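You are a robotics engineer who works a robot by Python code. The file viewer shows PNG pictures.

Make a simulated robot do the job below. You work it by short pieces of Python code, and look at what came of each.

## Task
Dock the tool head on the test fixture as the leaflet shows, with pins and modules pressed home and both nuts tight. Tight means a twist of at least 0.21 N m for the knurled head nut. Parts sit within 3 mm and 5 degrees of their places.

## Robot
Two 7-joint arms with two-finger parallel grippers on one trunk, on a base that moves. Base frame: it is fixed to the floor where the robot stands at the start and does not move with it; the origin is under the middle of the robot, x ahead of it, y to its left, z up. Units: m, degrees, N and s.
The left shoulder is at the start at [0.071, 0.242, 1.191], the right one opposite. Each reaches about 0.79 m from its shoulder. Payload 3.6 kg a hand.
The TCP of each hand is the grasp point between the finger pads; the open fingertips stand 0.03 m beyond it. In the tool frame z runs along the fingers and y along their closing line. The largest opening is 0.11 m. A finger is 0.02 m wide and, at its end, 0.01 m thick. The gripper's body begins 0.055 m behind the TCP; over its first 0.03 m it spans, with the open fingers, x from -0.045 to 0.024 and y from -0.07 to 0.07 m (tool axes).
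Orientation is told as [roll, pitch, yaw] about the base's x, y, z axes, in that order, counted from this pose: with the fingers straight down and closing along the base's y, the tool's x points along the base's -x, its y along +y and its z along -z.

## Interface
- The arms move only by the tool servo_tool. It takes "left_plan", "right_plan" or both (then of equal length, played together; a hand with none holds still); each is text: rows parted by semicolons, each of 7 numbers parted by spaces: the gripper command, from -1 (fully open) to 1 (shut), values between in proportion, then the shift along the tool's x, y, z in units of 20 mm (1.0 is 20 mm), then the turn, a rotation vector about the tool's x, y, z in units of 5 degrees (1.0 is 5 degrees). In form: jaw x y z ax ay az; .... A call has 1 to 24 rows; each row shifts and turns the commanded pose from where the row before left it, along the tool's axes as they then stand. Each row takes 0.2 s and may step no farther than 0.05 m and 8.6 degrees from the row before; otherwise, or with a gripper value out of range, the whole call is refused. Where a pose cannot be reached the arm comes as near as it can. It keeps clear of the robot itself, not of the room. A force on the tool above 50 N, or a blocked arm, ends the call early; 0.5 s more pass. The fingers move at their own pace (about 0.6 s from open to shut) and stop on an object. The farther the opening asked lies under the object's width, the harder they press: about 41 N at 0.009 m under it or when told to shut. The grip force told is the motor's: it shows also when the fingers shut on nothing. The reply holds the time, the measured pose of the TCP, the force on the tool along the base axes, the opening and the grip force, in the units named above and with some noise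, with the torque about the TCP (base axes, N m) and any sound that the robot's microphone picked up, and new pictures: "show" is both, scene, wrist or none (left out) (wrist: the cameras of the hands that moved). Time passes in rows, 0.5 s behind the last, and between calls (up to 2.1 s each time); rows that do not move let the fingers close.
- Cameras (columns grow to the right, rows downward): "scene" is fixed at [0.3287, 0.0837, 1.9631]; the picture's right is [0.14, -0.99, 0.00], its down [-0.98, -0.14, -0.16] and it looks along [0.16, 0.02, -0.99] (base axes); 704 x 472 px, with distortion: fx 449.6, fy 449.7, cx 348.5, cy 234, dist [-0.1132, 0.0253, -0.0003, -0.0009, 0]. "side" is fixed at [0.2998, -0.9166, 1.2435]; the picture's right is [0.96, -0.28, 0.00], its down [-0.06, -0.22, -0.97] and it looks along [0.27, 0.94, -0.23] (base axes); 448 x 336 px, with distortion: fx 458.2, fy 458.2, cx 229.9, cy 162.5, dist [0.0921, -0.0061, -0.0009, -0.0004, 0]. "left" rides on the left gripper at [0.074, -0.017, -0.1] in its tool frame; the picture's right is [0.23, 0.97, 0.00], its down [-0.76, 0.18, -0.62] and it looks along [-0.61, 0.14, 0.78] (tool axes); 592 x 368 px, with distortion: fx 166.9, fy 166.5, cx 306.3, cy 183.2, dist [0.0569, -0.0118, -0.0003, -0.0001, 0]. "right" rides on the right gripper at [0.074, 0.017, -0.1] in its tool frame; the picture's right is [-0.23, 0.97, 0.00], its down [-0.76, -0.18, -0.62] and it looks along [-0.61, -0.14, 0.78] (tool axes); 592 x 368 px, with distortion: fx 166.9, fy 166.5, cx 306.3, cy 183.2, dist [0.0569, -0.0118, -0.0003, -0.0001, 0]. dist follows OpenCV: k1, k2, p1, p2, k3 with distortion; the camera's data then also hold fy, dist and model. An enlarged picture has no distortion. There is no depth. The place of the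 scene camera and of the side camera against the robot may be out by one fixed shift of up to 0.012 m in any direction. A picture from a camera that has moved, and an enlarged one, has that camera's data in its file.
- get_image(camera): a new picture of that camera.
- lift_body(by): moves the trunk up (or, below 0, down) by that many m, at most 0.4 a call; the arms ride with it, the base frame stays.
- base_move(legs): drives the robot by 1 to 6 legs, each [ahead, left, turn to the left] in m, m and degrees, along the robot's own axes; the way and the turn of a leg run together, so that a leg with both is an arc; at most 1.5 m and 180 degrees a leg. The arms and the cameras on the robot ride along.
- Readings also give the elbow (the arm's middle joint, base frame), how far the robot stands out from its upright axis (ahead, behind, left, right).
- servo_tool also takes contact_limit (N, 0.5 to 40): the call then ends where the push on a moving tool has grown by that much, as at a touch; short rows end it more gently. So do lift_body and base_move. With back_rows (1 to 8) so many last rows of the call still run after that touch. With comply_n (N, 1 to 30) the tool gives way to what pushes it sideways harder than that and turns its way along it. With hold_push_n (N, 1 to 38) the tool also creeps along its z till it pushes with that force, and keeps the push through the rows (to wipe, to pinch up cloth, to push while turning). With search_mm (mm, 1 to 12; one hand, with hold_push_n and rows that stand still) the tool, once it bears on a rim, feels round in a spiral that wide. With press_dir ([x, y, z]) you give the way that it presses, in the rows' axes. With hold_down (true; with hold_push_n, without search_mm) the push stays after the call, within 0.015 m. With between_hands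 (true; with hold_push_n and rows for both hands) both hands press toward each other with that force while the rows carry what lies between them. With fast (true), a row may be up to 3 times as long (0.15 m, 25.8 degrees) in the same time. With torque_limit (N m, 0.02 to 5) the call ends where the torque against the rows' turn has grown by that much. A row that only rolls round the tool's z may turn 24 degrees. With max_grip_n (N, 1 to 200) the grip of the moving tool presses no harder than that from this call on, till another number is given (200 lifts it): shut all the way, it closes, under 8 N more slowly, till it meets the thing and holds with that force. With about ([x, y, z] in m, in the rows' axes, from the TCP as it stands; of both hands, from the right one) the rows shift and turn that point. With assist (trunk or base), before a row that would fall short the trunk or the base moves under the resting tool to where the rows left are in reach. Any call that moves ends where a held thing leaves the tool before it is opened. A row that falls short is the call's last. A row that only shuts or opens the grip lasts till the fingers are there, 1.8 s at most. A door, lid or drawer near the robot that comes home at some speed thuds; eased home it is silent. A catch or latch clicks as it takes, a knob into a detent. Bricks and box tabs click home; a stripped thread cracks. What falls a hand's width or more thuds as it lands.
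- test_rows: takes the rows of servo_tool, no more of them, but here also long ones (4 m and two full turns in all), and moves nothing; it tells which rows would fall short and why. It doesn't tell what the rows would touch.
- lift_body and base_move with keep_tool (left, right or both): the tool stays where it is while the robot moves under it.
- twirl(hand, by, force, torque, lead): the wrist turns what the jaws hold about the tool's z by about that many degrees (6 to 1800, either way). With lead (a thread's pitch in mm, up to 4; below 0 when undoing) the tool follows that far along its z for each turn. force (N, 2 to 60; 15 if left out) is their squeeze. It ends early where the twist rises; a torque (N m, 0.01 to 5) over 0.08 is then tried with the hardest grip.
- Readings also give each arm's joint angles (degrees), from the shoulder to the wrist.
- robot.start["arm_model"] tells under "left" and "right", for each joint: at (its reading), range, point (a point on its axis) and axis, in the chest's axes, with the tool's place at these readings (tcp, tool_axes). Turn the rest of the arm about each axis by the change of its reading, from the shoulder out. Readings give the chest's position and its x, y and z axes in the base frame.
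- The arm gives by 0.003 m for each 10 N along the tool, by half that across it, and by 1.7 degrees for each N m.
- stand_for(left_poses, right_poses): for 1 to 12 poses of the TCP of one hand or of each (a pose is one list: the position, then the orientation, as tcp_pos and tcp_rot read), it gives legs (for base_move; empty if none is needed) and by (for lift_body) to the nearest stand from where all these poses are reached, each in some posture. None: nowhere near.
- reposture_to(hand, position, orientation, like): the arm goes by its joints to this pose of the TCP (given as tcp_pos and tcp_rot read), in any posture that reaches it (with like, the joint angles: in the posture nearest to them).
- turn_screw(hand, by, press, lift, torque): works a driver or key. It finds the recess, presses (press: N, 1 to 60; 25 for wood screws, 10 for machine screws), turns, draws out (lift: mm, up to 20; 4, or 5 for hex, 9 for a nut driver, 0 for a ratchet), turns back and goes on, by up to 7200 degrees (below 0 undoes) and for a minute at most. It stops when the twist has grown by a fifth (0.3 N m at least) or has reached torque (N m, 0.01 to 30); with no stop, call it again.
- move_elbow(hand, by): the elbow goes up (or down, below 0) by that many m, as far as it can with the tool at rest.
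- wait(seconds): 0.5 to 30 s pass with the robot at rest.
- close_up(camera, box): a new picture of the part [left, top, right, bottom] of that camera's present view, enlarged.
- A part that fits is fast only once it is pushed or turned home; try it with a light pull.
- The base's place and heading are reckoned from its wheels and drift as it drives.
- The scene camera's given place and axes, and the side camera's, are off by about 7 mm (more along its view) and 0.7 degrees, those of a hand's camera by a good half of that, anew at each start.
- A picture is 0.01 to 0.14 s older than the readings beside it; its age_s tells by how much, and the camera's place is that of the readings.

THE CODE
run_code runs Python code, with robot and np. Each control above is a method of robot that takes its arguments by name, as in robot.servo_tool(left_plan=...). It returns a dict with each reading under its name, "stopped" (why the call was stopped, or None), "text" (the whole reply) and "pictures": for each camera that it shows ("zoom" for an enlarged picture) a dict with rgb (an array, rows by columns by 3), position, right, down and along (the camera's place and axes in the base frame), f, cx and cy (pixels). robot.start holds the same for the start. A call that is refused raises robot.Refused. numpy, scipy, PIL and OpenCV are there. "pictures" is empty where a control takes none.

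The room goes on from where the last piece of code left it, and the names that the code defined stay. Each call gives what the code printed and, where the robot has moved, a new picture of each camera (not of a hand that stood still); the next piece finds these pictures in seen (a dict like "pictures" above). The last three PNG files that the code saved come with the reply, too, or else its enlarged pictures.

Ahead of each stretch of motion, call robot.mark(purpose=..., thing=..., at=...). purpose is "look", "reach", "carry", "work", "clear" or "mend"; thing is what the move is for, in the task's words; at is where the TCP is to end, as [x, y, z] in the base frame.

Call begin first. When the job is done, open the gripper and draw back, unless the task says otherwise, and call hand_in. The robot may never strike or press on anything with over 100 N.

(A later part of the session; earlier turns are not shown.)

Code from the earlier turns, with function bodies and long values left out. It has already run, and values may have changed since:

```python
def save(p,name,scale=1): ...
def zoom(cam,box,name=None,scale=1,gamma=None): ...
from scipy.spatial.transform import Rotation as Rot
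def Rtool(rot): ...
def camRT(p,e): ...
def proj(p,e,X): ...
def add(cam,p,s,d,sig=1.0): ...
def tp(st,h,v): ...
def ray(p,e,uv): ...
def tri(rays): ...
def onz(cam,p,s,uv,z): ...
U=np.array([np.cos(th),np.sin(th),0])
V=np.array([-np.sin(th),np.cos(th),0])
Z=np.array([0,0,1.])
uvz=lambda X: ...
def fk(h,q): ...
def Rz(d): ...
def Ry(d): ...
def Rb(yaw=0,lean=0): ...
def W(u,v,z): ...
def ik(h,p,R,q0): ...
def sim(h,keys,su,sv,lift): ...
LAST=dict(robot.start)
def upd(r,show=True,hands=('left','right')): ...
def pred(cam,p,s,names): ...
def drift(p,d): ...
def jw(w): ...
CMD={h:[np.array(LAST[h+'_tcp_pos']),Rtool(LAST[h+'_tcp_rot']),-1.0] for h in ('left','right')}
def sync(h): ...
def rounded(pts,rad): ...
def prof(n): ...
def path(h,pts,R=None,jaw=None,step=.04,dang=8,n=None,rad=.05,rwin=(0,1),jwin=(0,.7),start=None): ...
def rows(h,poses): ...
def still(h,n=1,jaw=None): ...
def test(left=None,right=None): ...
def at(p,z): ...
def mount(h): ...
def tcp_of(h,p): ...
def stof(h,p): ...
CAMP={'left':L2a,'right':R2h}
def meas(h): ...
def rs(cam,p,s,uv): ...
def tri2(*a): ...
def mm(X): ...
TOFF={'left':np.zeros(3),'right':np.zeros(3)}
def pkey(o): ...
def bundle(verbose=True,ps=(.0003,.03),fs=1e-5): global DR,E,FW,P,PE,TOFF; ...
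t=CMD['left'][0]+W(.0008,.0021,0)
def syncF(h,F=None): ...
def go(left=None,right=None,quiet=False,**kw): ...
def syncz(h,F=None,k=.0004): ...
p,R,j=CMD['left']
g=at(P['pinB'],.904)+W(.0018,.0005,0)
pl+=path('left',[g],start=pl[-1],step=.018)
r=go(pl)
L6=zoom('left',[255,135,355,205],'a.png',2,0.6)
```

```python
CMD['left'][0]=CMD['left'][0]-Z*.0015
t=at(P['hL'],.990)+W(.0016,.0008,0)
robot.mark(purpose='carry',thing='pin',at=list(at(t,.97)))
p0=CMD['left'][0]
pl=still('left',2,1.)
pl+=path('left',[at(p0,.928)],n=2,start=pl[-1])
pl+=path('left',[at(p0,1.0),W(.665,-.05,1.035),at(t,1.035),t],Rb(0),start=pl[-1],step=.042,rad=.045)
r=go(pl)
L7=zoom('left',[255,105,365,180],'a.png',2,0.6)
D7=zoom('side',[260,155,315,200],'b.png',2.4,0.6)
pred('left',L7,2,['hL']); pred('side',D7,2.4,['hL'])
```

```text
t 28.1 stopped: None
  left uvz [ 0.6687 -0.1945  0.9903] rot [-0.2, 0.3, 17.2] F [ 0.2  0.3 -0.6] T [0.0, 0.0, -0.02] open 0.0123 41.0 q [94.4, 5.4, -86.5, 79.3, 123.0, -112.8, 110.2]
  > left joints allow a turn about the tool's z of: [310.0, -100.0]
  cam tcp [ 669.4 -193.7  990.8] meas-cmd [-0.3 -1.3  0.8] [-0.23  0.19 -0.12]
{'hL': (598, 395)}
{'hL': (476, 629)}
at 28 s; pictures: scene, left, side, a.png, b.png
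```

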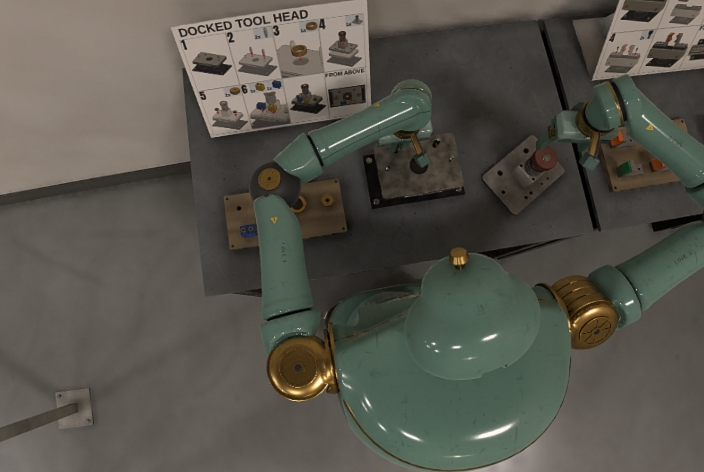

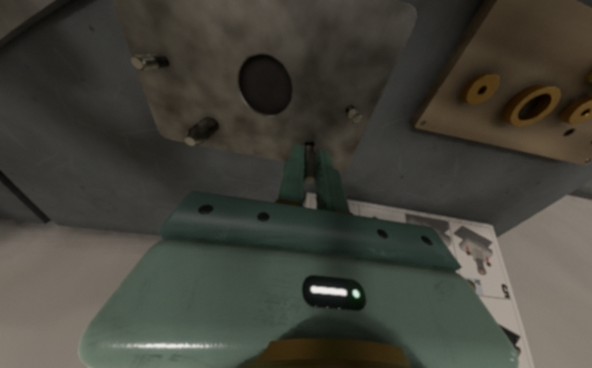

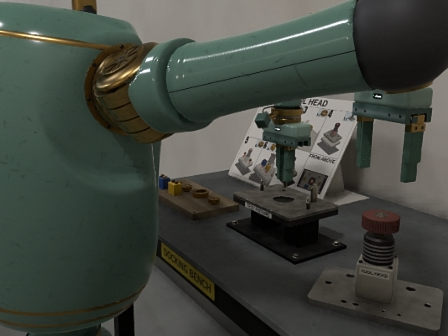

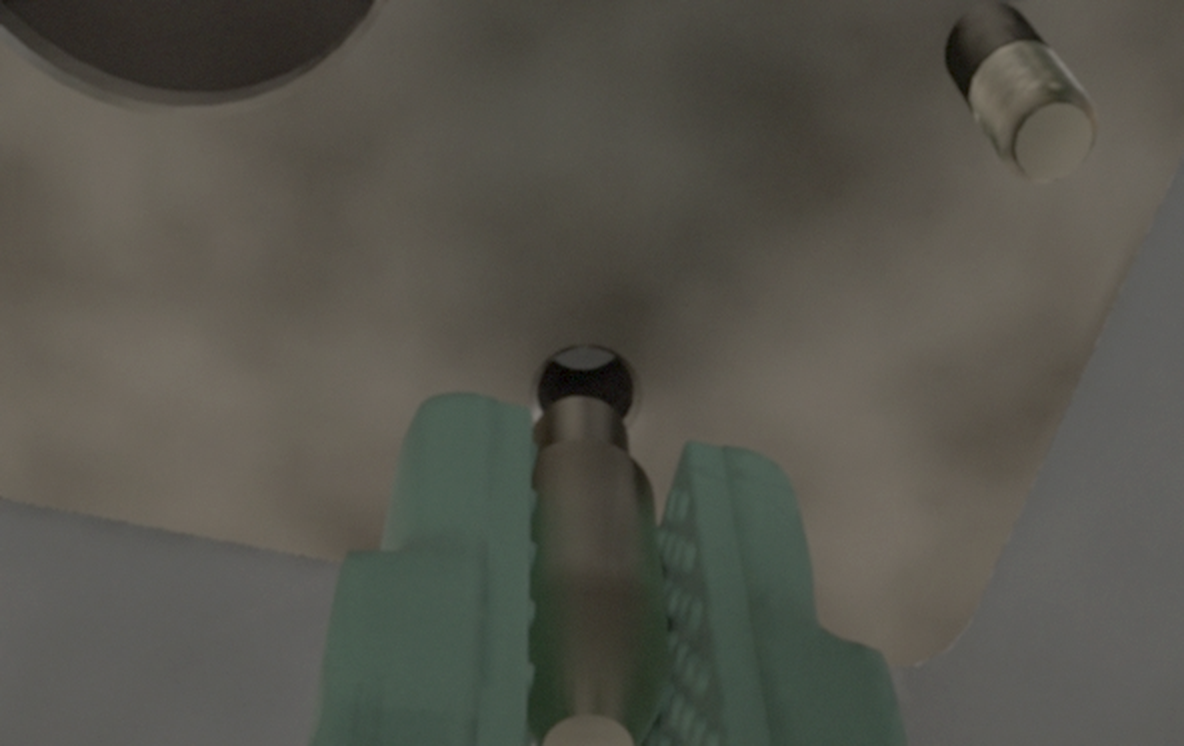

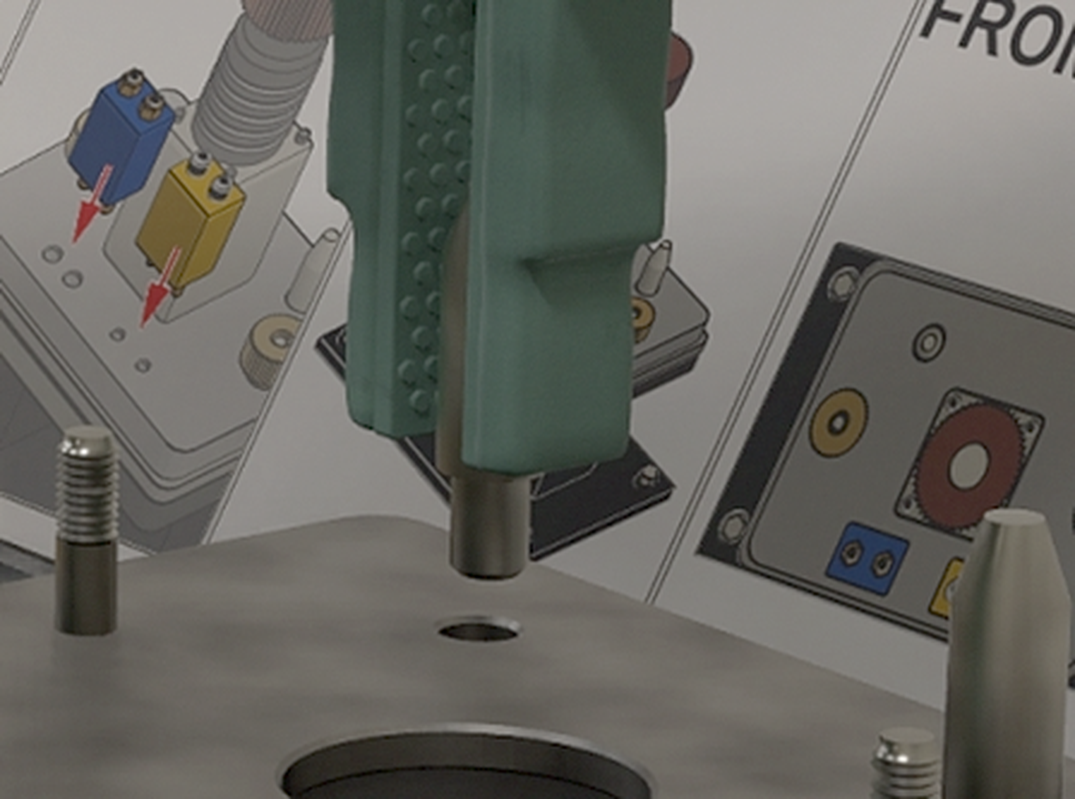

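```python
hole=tri2(('left',L7,2,(586,394)),('side',D7,2.4,(479.5,629)))
tip=tri2(('left',L7,2,(581,440)),('side',D7,2.4,(489,565)))
print(mm(hole),mm(tip),mm(hole-tip))
d=hole-tip
assert np.linalg.norm(d[:2])<.003
t=CMD['left'][0]+d*[1,1,0]; z0=t[2]+d[2]
robot.mark(purpose='work',thing='pin',at=list(at(t,z0-.0128)))
R=CMD['left'][1]
pl=[[at(t,z0+dz),R,1.] for dz in (.006,.003,0,-.003,-.005)]
r=go(pl,contact_limit=10)
if not r['stopped']:
    r=go(still('left',9),hold_push_n=28)
D5=zoom('side',[270,170,310,200],'b.png',2.2,0.6)
```

```text
[ 667.9 -194.4  935.2] [ 668.9 -194.7  943.7] [-1.   0.4 -8.5]
t 29.4 stopped: None
  left uvz [ 0.6668 -0.1935  0.9793] rot [-0.3, 0.1, 17.1] F [ 1.3 -2.7  3.9] T [-0.13, -0.11, 0.0] open 0.0123 41.4 q [93.0, 5.8, -86.8, 80.0, 120.9, -111.5, 109.7]
  > left joints allow a turn about the tool's z of: [300.0, -100.0]
  cam tcp [ 667.8 -193.5  979. ] meas-cmd [-0.9 -1.5  2.5] [-0.29 -0.03 -0.2 ]
t 31.4 stopped: None
  left uvz [ 0.6669 -0.1942  0.969 ] rot [-0.4, -0.2, 17.2] F [ 0.9  0.3 25.2] T [0.07, 0.04, 0.03] open 0.0123 41.4 q [91.8, 5.6, -87.1, 79.4, 119.3, -110.5, 108.9]
  > left_mean force: [1.72, -0.36, 19.38]
  > right_mean force: [-0.32, 0.03, 0.0]
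  > left joints allow a turn about the tool's z of: [300.0, -100.0]
  > heard: snap
  cam tcp [ 669.  -194.   968.9] meas-cmd [ 0.2 -2.  -7.6] [-0.23 -0.23 -0.18]
at 31 s; pictures: scene, left, side, b.png
```

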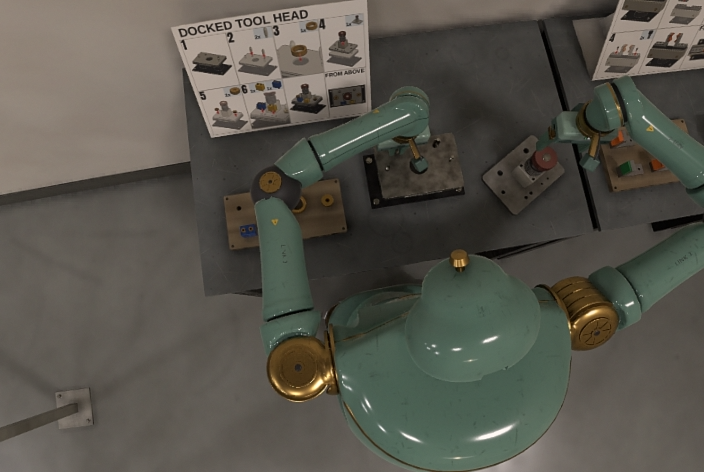

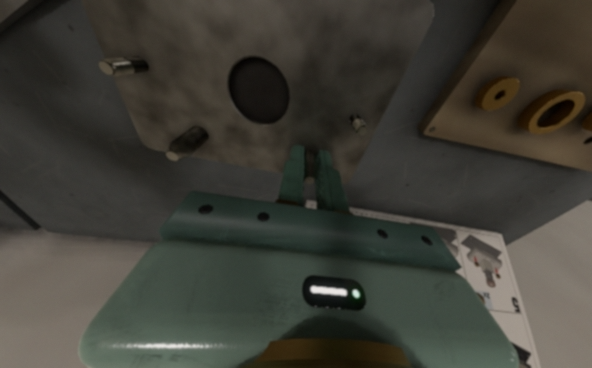

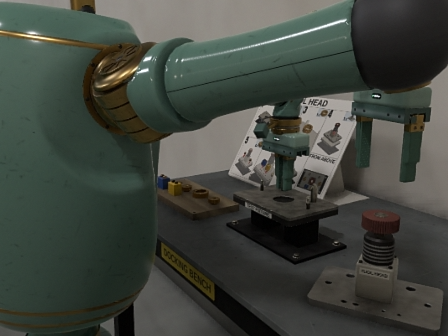

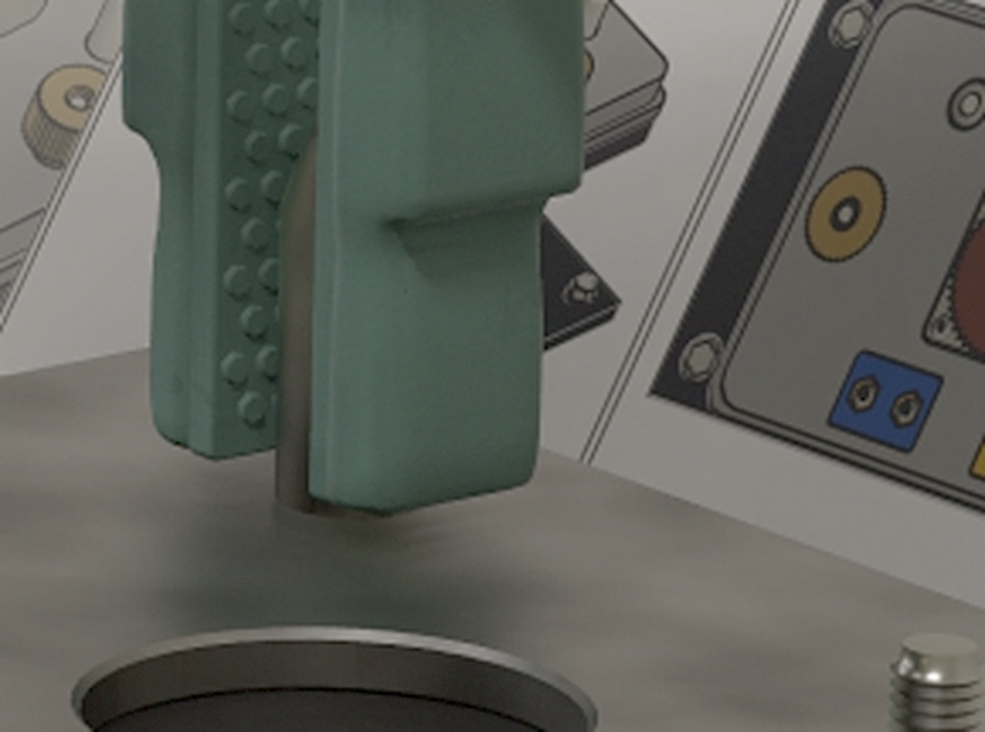

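```python
p,R,j=CMD['left']; zc=meas('left')[0][2]
r=go([[at(p,zc-.003),R,1.]]+[[at(p,zc+.002),R,1.]]*3)
held=r['left_mean force'][2]<-2.5 and abs(meas('left')[0][2]-zc)<.001
print('held',held)
if held:
    syncz('left',r['left_mean force'][2]); p=CMD['left'][0]
    robot.mark(purpose='clear',thing='pin',at=list(at(p,1.02)))
    pl=[[p-Z*.002,R,jw(.034)]]*2
    pl+=path('left',[at(p,1.015)],start=pl[-1],n=2)
    r=go(pl,quiet=True); print(r['stopped'],mm(meas('left')[0]-CMD['left'][0]))
    g=at(P['ring'],.9057)+W(.0016,.0012,0)
    robot.mark(purpose='reach',thing='ring',at=list(g))
    pl=path('left',[W(.655,-.13,1.02),at(g,1.0),at(g,.922)],jaw=jw(.058),step=.04)
    r=go(pl)
    L8=zoom('left',[240,95,380,185],'a.png',2,0.6)
    D8=zoom('side',[170,165,230,210],'b.png',2.4,0.6)
    pred('left',L8,2,['ring']); pred('side',D8,2.4,['ring'])
```

```text
t 32.3 stopped: None
  left uvz [ 0.6671 -0.1943  0.969 ] rot [-0.2, 0.2, 17.2] F [ 1.8 -2.5  0.6] T [-0.05, -0.04, 0.01] open 0.0123 41.3 q [92.1, 5.7, -87.3, 79.6, 119.7, -110.5, 109.0]
  > left_mean force: [1.78, -1.59, 0.22]
  > right_mean force: [0.03, 0.02, -0.42]
  > left joints allow a turn about the tool's z of: [300.0, -100.0]
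  cam tcp [ 668.1 -192.   969.4] meas-cmd [-0.6  0.  -1.5] [-0.33  0.13 -0.22]
held False
at 32 s; pictures: scene, side
```

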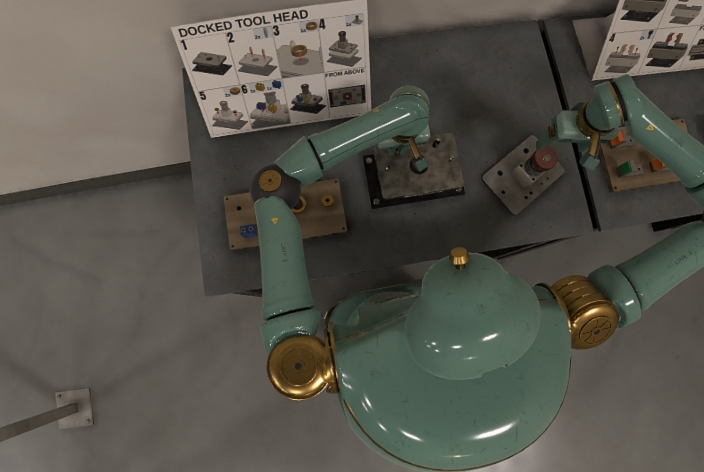

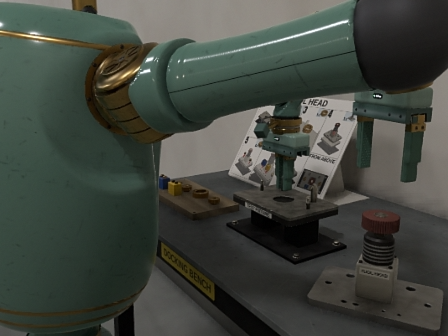

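```python
syncz('left',0); p,R,j=CMD['left']; zc=LAST['left_tcp_pos'][2]
r=go([[p+Z*.0022,R,1.]]*3)
held=r['left_mean force'][2]<-2.5 and abs(LAST['left_tcp_pos'][2]-zc)<.001
print('held',held)
if held:
    p=CMD['left'][0]
    robot.mark(purpose='clear',thing='pin',at=list(at(p,1.02)))
    pl=[[p-Z*.002,R,jw(.034)]]*2
    pl+=path('left',[at(p,1.015)],start=pl[-1],n=2)
    r=go(pl,quiet=True); print(r['stopped'],mm(meas('left')[0]-CMD['left'][0]))
    g=at(P['ring'],.9057)+W(.0016,.0012,0)
    robot.mark(purpose='reach',thing='ring',at=list(g))
    pl=path('left',[W(.655,-.13,1.02),at(g,1.0),at(g,.922)],jaw=jw(.058),step=.04)
    r=go(pl)
    L8=zoom('left',[240,95,380,185],'a.png',2,0.6)
    D8=zoom('side',[170,165,230,210],'b.png',2.4,0.6)
    pred('left',L8,2,['ring']); pred('side',D8,2.4,['ring'])
```

```text
t 33.0 stopped: None
  left uvz [ 0.6672 -0.1941  0.969 ] rot [-0.4, 0.4, 17.3] F [ 1.7 -4.8 -4.3] T [-0.13, -0.15, -0.02] open 0.0123 41.2 q [92.0, 5.9, -87.3, 79.9, 119.7, -110.4, 109.0]
  > left_mean force: [2.96, -4.33, -4.02]
  > right_mean force: [0.04, -0.14, 0.07]
  > left joints allow a turn about the tool's z of: [300.0, -100.0]
  cam tcp [ 668.5 -193.   970. ] meas-cmd [-0.2 -1.  -1.4] [-0.36  0.05 -0.11]
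held True
None [-2.3  0.6 -0. ]
t 36.8 stopped: None
  left uvz [0.5932 0.0613 0.9215] rot [0.0, 0.2, 17.1] F [-0.1  1.2 -0.7] T [0.0, 0.03, -0.04] open 0.0568 0.0 q [81.5, 54.1, -85.2, 119.0, 110.5, -105.4, 97.6]
  > left joints allow a turn about the tool's z of: [290.0, -80.0]
  cam tcp [595.1  62.3 921.6] meas-cmd [ 0.4  1.9 -0.4] [ 0.  -0.  -0.2]
{'ring': (570, 460)}
{'ring': (545, 463)}
at 37 s; pictures: scene, left, side, a.png, b.png
```

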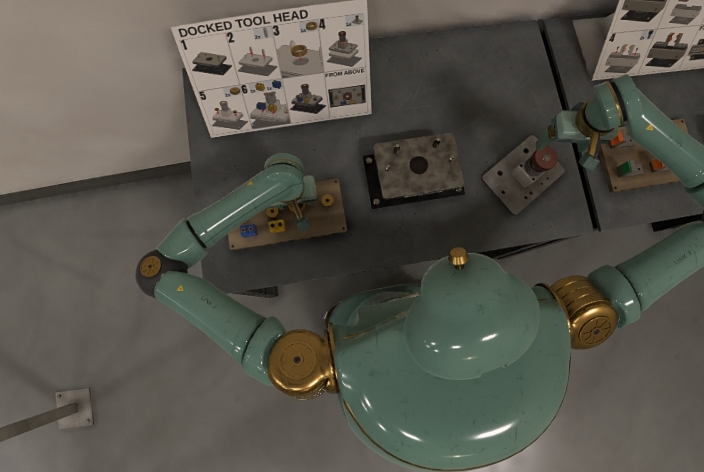

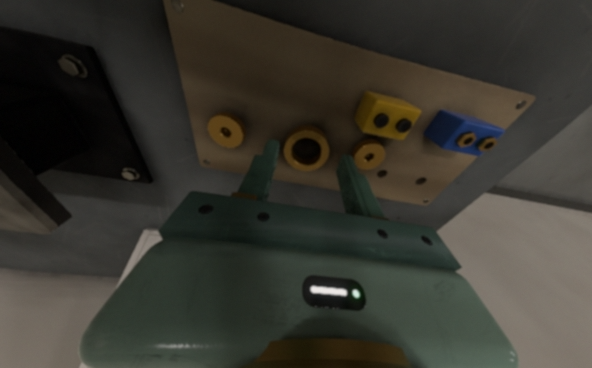

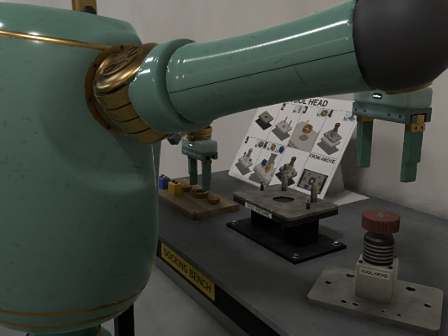

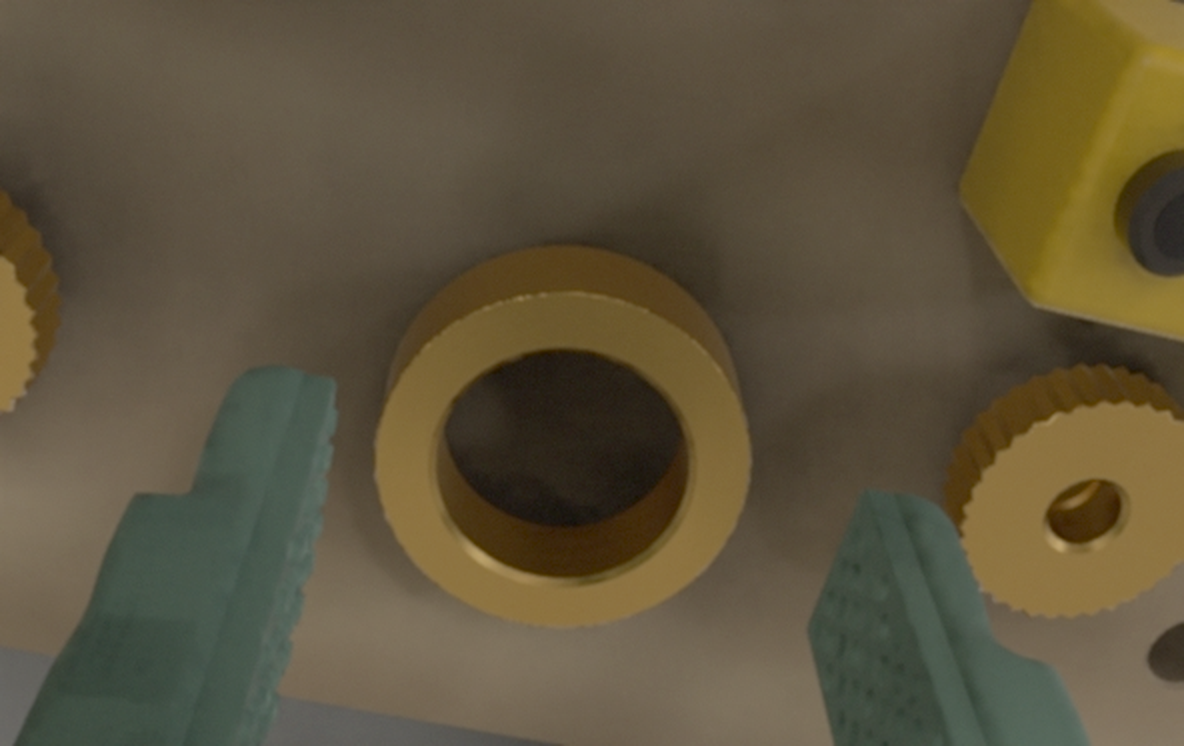

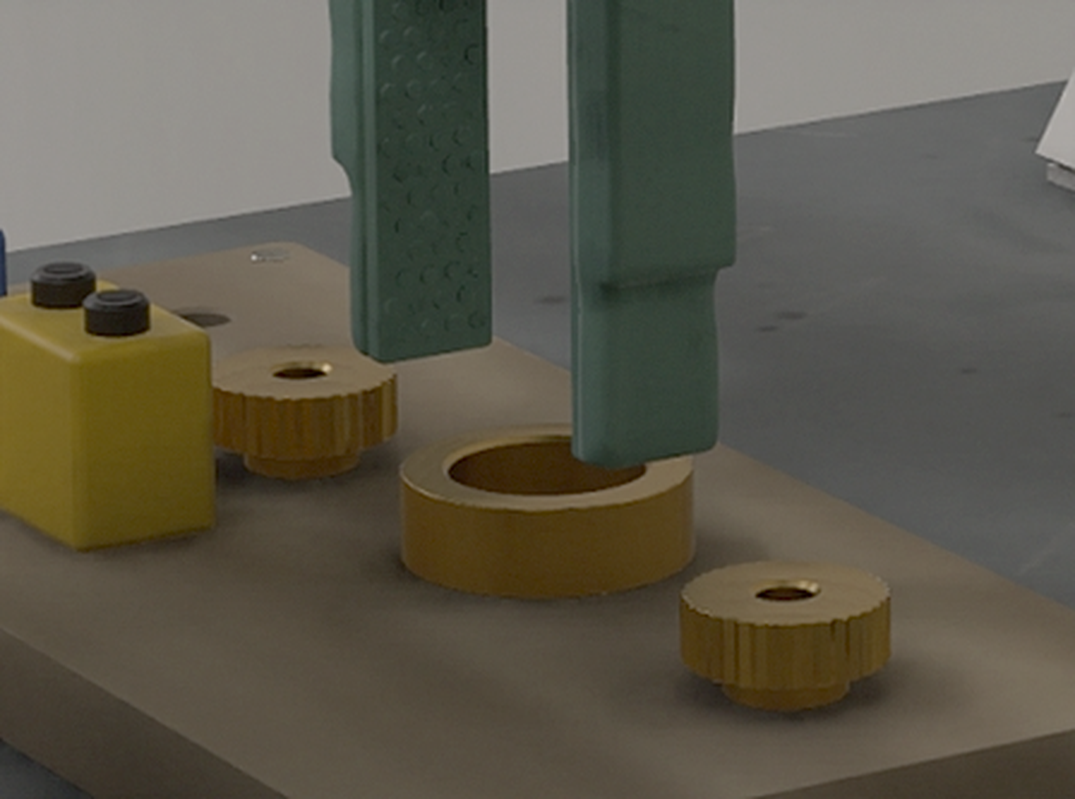

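```python
def onz(cam,p,s,uv,z):
    t,d=rs(cam,p,s,uv); return t+d*(z-t[2])/d[2]
def circ(cam,p,s,uvs,z):
    X=np.array([onz(cam,p,s,uv,z) for uv in uvs])[:,:2]
    A=np.c_[2*X,np.ones(len(X))]; c=np.linalg.lstsq(A,(X**2).sum(1),rcond=None)[0]
    return np.array([c[0],c[1],z]),np.sqrt(c[2]+c[0]**2+c[1]**2)
rc,rr=circ('left',L8,2,[(375,460),(751,465),(560,292),(560,627)],.8816)
pp=tri2(('left',L8,2,(865,491)),('side',D8,2.4,(384,362))); mp=tri2(('left',L8,2,(808,630)),('side',D8,2.4,(492,345))); pm=tri2(('left',L8,2,(336,381)),('side',D8,2.4,(574,456)))
tc=(mp+pm)/2; m,M=meas('left')
print(mm(rc),rr,mm(tc),mm(pp),(tc-m)@M*1000,TOFF)
d=rc-tc; assert np.linalg.norm(d[:2])<.003
g=CMD['left'][0]+d-Z*.0058
pl=path('left',[g],step=.008)
pl+=[[g,pl[-1][1],1.]]*2
r=go(pl)
zg=CMD['left'][0][2]
assert .038<r['left_opening']<.048
t=at(P['ctr'],zg+(.9349-.8678)+.006)+W(.0014,.001,0)
robot.mark(purpose='carry',thing='ring',at=list(t-Z*.012))
pl=path('left',[at(g,1.0),W(.612,-.12,1.03),at(t,1.03),t],step=.038,rad=.04)
r=go(pl)
L9=zoom('left',[240,95,380,185],'a.png',2,0.6)
D9=zoom('side',[256,168,316,213],'b.png',2.4,0.6)
R9=zoom('right',[490,10,591,90],'c.png',2,0.6)
```

```text
[595.   58.8 881.6] 0.021792050433254297 [593.3  61.6 891.3] [584.   90.7 891.4] [ 1.8041 -0.7462 30.2777] {'left': array([ 0.0011, -0.0009, -0.0001]), 'right': array([-0.0005,  0.001 ,  0.0003])}
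Traceback (most recent call last):
  File "code34", line 12, in <module>
    d=rc-tc; assert np.linalg.norm(d[:2])<.003
                    ^^^^^^^^^^^^^^^^^^^^^^^^^^
AssertionError
at 37 s; pictures: none, as the robot has not moved
```

```python
g=CMD['left'][0]+d-Z*.0058
pl=path('left',[g],step=.008)
pl+=[[g,pl[-1][1],1.]]*2
r=go(pl)
zg=CMD['left'][0][2]
assert .038<r['left_opening']<.048
t=at(P['ctr'],zg+(.9349-.8678)+.006)+W(.002,.0005,0)
robot.mark(purpose='carry',thing='ring',at=list(t-Z*.012))
pl=path('left',[at(g,1.0),W(.612,-.12,1.03),at(t,1.03),t],step=.038,rad=.04)
r=go(pl)
L9=zoom('left',[240,95,380,185],'a.png',2,0.6)
D9=zoom('side',[256,168,316,213],'b.png',2.4,0.6)
R9=zoom('right',[490,10,591,90],'c.png',2,0.6)
```

```text
t 38.4 stopped: None
  left uvz [0.5951 0.0579 0.9066] rot [0.0, 0.2, 17.1] F [0.4 0.2 0.6] T [0.08, -0.03, 0.01] open 0.0427 41.6 q [79.5, 52.9, -85.5, 117.6, 107.9, -103.9, 96.8]
  > left_mean force: [-0.08, 0.66, -0.12]
  > right_mean force: [-0.16, -0.08, 0.09]
  > left joints allow a turn about the tool's z of: [290.0, -80.0]
  cam tcp [595.4  58.4 907.4] meas-cmd [-1.1  0.8  0.9] [-0.06 -0.01 -0.16]
t 41.7 stopped: None
  left uvz [ 0.6256 -0.2421  0.98  ] rot [0.0, 0.2, 17.1] F [ 0.2  0.4 -1.4] T [0.01, 0.01, 0.02] open 0.0427 40.9 q [94.5, -0.9, -89.3, 81.6, 121.8, -109.8, 117.3]
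  > left joints allow a turn about the tool's z of: [310.0, -90.0]
  cam tcp [ 627.4 -240.8  979.3] meas-cmd [-0.3 -0.4 -0.3] [-0.02  0.02 -0.2 ]
at 42 s; pictures: scene, left, side, a.png, b.png, c.png
```

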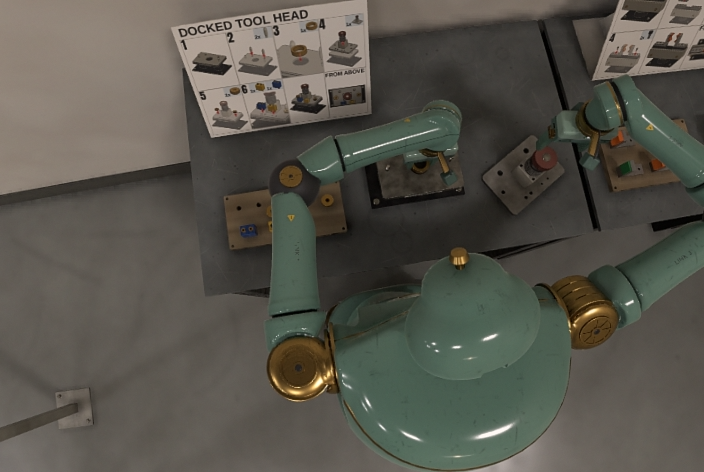

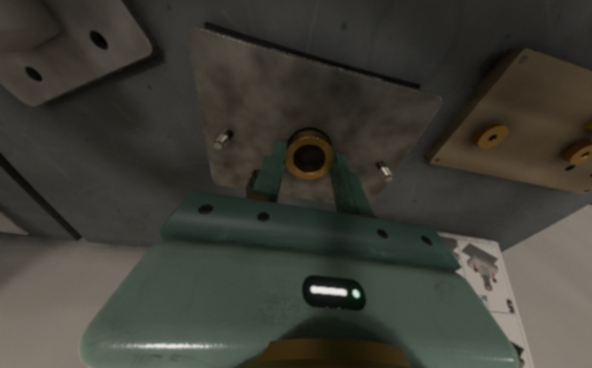

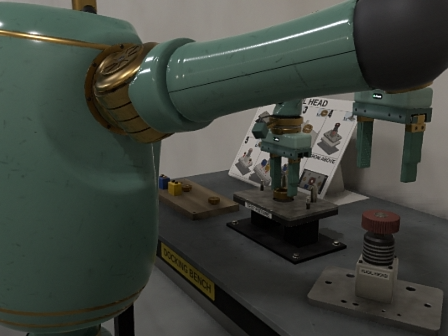

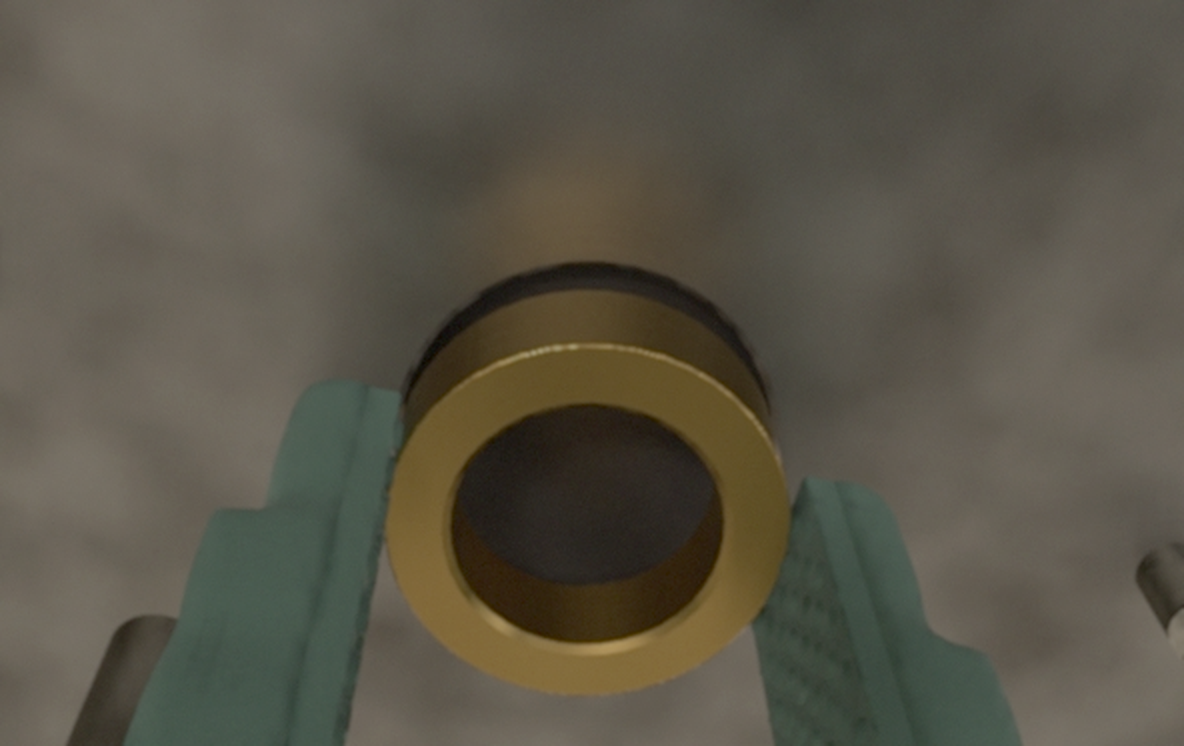

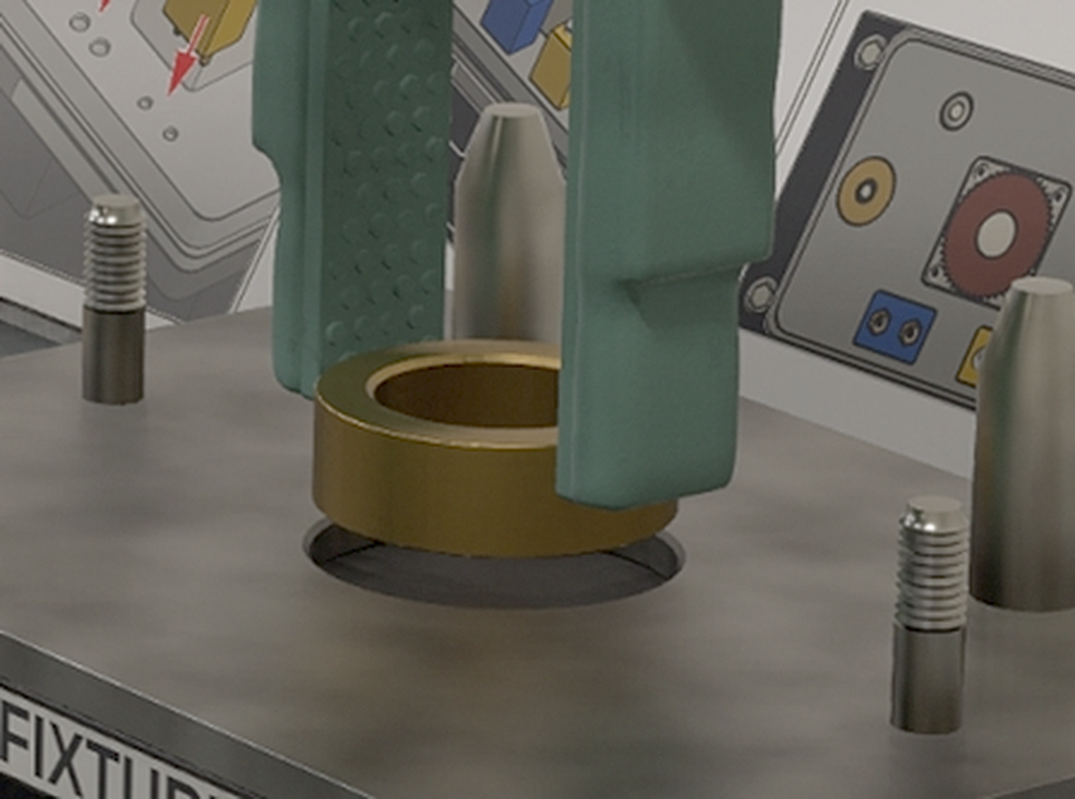

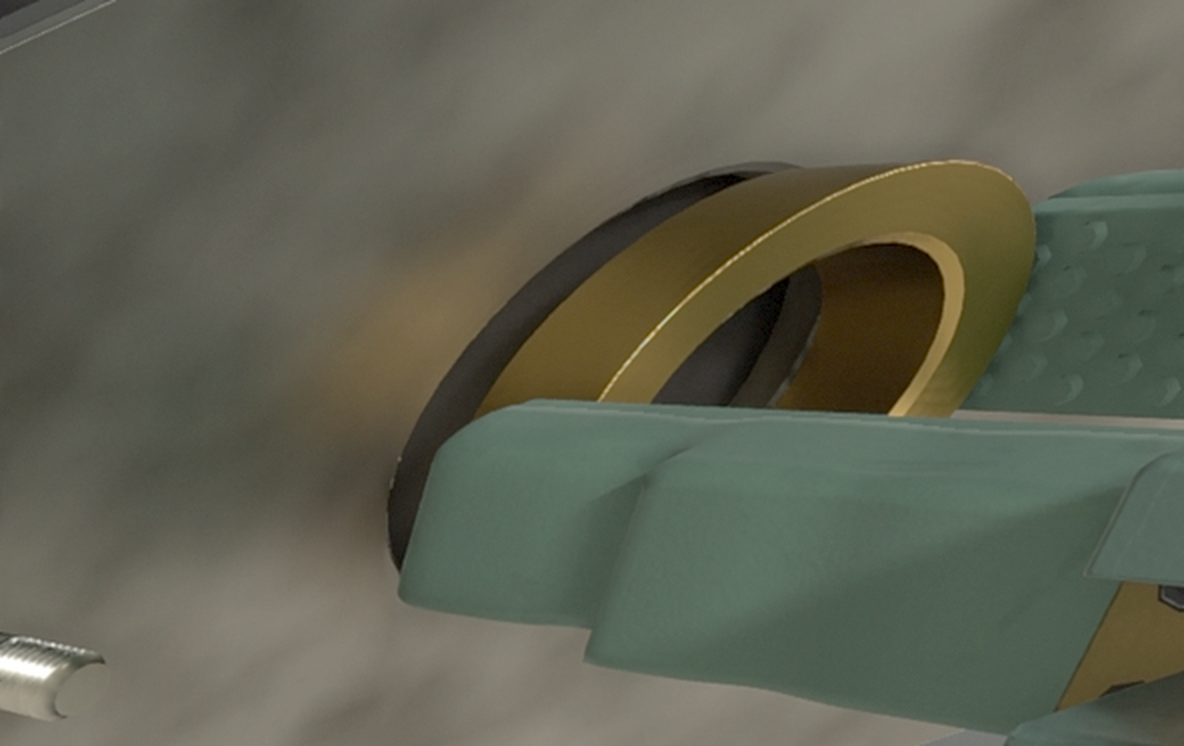

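```python
p,R,j=CMD['left']
r=go([[p-Z*dz,R,j] for dz in (.003,.006,.009,.012,.0145,.0145,.0145)],contact_limit=12)
D9=zoom('side',[256,168,316,213],'b.png',2.4,0.6)
```

```text
t 43.2 stopped: None
  left uvz [ 0.6252 -0.2416  0.9686] rot [0.0, 0.2, 17.1] F [1.9 1.3 5. ] T [0.04, 0.0, 0.0] open 0.0427 40.8 q [93.1, -0.9, -89.8, 81.3, 120.0, -108.8, 116.6]
  > left_mean force: [1.95, 0.65, 5.49]
  > right_mean force: [-0.21, 0.31, -0.1]
  > left joints allow a turn about the tool's z of: [310.0, -90.0]
  cam tcp [ 628.2 -240.2  968.3] meas-cmd [0.4 0.2 3.3] [ 0.    0.06 -0.22]
at 43 s; pictures: scene, left, side, b.png
```

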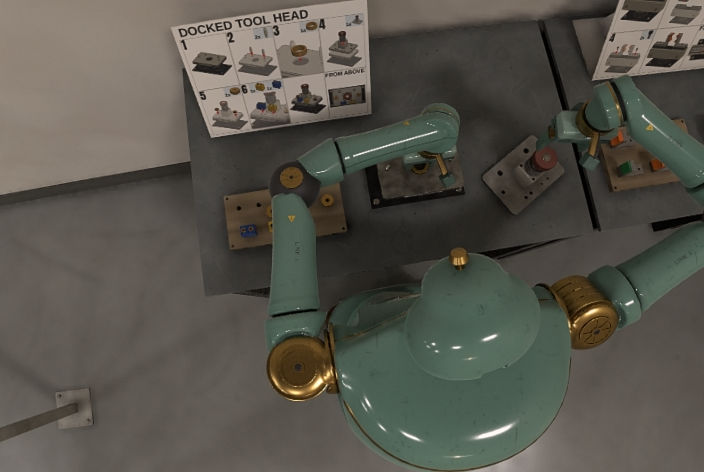

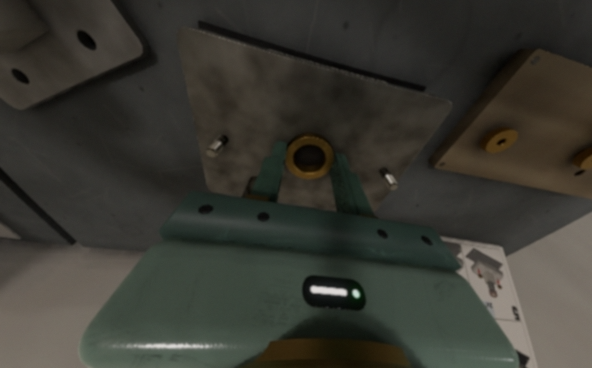

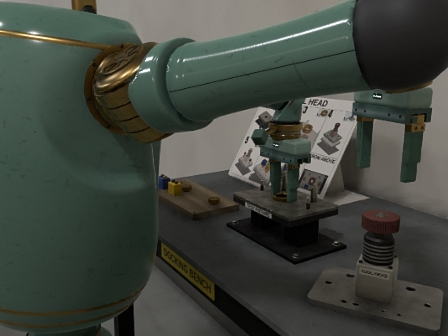

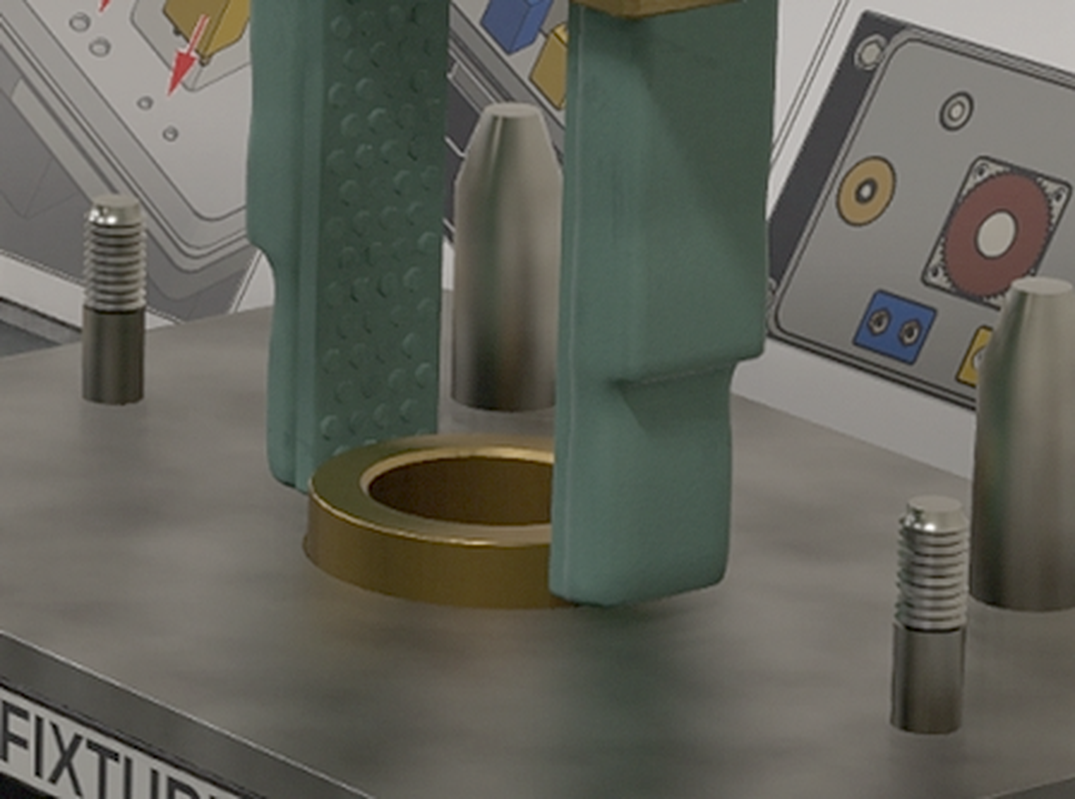

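```python
def boxpts(x,y,z,s=3):
    ax=[np.linspace(a,b,int(abs(b-a)/s)+2) for a,b in (x,y,z)]
    G=np.array(np.meshgrid(*ax,indexing='ij')).reshape(3,-1).T
    m=np.zeros(len(G),bool)
    for k,(a,b) in enumerate((x,y,z)): m|=np.isclose(G[:,k],a)|np.isclose(G[:,k],b)
    return G[m]
def cylpts(r,z): return np.array([[r*np.cos(a),r*np.sin(a),zz] for a in np.linspace(0,6.28,40) for zz in np.linspace(*z,8)])
def grip_pts(h,w):
    s=-1 if h=='left' else 1; a=w/2
    return np.vstack([boxpts((-10,10),(q*a,q*(a+10)),(5,30)) for q in(1,-1)]+[boxpts((-12,12),(q*a,q*(a+16)),(-55,8)) for q in(1,-1)]+[boxpts((-24.5,24.5),(-61,61),(-104,-55)),boxpts((-45,-24),(-18,18),(-97,-62)),cylpts(35,(-135,-104)),cylpts(48,(-230,-140)),boxpts((60,98),(s*3,s*36),(-132,-92)),boxpts((30,70),(0,s*25),(-135,-112))])
def sd_cyl(X,c,r,z):
    a=np.hypot(X[:,0]-c[0],X[:,1]-c[1])-r; b=np.maximum(z[0]-X[:,2],X[:,2]-z[1])
    return np.hypot(np.maximum(a,0),np.maximum(b,0))+np.minimum(np.maximum(a,b),0)
def sd_box(X,c,hw):
    q=np.abs(X-c)-hw; return np.linalg.norm(np.maximum(q,0),axis=1)+np.minimum(q.max(1),0)
ZP=.9349+.012
BM=np.array([U,V,Z])
def clearance(h,p,R,w):
    X=(grip_pts(h,w)@R.T+(p-at(P['ctr'],ZP))*1000)@BM.T
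    return min(sd_cyl(X,(0,0),26.5,(111,134)).min(),sd_cyl(X,(0,0),23,(57,105)).min(),sd_box(X,np.array([0,0,29]),np.array([27,27,29])).min(),sd_cyl(X,(42,48),7,(0,26)).min(),sd_cyl(X,(42,-48),7,(0,26)).min())
def nutpose(c,yaw,lean,back=.025):
    R=Rb(yaw,lean); return c-R[:,2]*back,R
for h,stn,sg in (('left','stL',1),('right','stR',-1)):
    c=at(P[stn],ZP+.0095)
    for lean in (0,10,15,20,25):
        print(h,lean,[(y,round(clearance(h,*nutpose(c,-90+y,sg*lean),40))) for y in (-90,-75,-60,-45,-30,-15,0,15,30,45,60,75,90)])
for nm,v in (('blue',.030),('yellow',-.029)):
    c=at(P['ctr'],ZP+.016)+W(-.044,v,0)
    print(nm,[(l,round(clearance('left',*nutpose(c,0,l,.02),46))) for l in (10,15,20,25,30)])
```

```text
left 0 [(-90, -10), (-75, -11), (-60, -10), (-45, 3), (-30, 2), (-15, 2), (0, 4), (15, 2), (30, 2), (45, 2), (60, -10), (75, -11), (90, -10)]
left 10 [(-90, -11), (-75, -7), (-60, 4), (-45, 6), (-30, 7), (-15, 7), (0, 13), (15, 19), (30, 16), (45, 17), (60, 4), (75, -8), (90, -11)]
left 15 [(-90, -10), (-75, -2), (-60, 3), (-45, 6), (-30, 7), (-15, 8), (0, 13), (15, 20), (30, 23), (45, 18), (60, 12), (75, -3), (90, -10)]
left 20 [(-90, -7), (-75, 4), (-60, 2), (-45, 6), (-30, 7), (-15, 9), (0, 13), (15, 20), (30, 24), (45, 19), (60, 15), (75, 3), (90, -8)]
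left 25 [(-90, -4), (-75, 4), (-60, 2), (-45, 6), (-30, 7), (-15, 10), (0, 13), (15, 20), (30, 24), (45, 20), (60, 16), (75, 10), (90, -5)]
right 0 [(-90, -10), (-75, -11), (-60, -10), (-45, 2), (-30, 14), (-15, -4), (0, -8), (15, -8), (30, -8), (45, -8), (60, -10), (75, -11), (90, -10)]
right 10 [(-90, -11), (-75, -8), (-60, 5), (-45, 17), (-30, 16), (-15, 5), (0, 3), (15, 3), (30, 1), (45, 1), (60, 3), (75, -8), (90, -11)]
right 15 [(-90, -10), (-75, -3), (-60, 12), (-45, 18), (-30, 20), (-15, 12), (0, 10), (15, 8), (30, 7), (45, 5), (60, 3), (75, -2), (90, -10)]
right 20 [(-90, -8), (-75, 4), (-60, 15), (-45, 19), (-30, 24), (-15, 19), (0, 13), (15, 9), (30, 7), (45, 6), (60, 3), (75, 4), (90, -8)]
right 25 [(-90, -4), (-75, 10), (-60, 16), (-45, 20), (-30, 24), (-15, 20), (0, 13), (15, 11), (30, 8), (45, 6), (60, 2), (75, 5), (90, -4)]
blue [(10, -6), (15, 0), (20, 4), (25, 4), (30, 3)]
yellow [(10, -7), (15, -1), (20, 4), (25, 4), (30, 3)]
at 43 s; pictures: none, as the robot has not moved
```

```python
p,R,j=CMD['left']
robot.mark(purpose='clear',thing='ring',at=list(at(p,1.02)))
pl=[[p+Z*.0025,R,1.],[p+Z*.0025,R,jw(.054)],[p+Z*.0025,R,jw(.054)]]
pl+=path('left',[at(p,1.018)],start=pl[-1],n=2)
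r=go(pl,quiet=True); print(r['stopped'],mm(meas('left')[0]-CMD['left'][0]))
LEAN=22
n1,Rn1=nutpose(at(P['nut1'],.8822+.014)+W(.002,.0005,0),0,LEAN,.03)
gh=at(P['cap'],.985)-W(.0007,.0009,0)
robot.mark(purpose='reach',thing='tool head',at=list(gh))
pl=path('left',[W(.612,-.12,1.025),at(n1,1.0),n1],Rn1,jaw=jw(.042),n=13,rwin=(.1,.85))
pr=path('right',[gh],Rb(-10),jaw=jw(.075),n=13)
test(pl,pr)
r=go(pl,pr)
R10=zoom('right',[215,65,385,200],'a.png',2,0.6)
D10=zoom('side',[335,190,435,265],'b.png',2.4,0.6)
pred('right',R10,2,'HpL HsL Hb1 Hb2 Hy1 Hy2 cap'.split())
```

```text
None [ 0.1  0.4 -0.1]
every row is in reach
t 47.9 stopped: None
  left uvz [0.5741 0.1212 0.9249] rot [-0.1, -21.9, 17.1] F [-0.6 -0.6  1. ] T [0.0, -0.01, 0.01] open 0.0419 0.1 q [73.6, 73.8, -84.3, 136.6, 77.4, -87.1, 92.6]
  right uvz [ 0.581  -0.5239  0.9848] rot [-0.2, -0.2, 7.3] F [0.1 0.1 0.2] T [0.04, 0.03, -0.01] open 0.0741 0.0 q [120.2, 74.0, -118.1, 120.2, -118.1, 97.3, -154.3]
  > left joints allow a turn about the tool's z of: [260.0, -80.0]
  > right joints allow a turn about the tool's z of: [330.0, -20.0]
  cam tcp [576.3 122.2 923.3] meas-cmd [ 1.   0.8 -0.7] [-0.08 -0.14 -0.22]
  cam tcp [ 582.4 -524.1  984.2] meas-cmd [ 0.8  0.  -0.8] [-0.13 -0.23 -0.25]
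{'HpL': (905, 257), 'HsL': (865, 9), 'Hb1': (561, 15), 'Hb2': (513, 98), 'Hy1': (421, 257), 'Hy2': (377, 332), 'cap': (645, 670)}
at 48 s; pictures: scene, right, left, side, a.png, b.png
```

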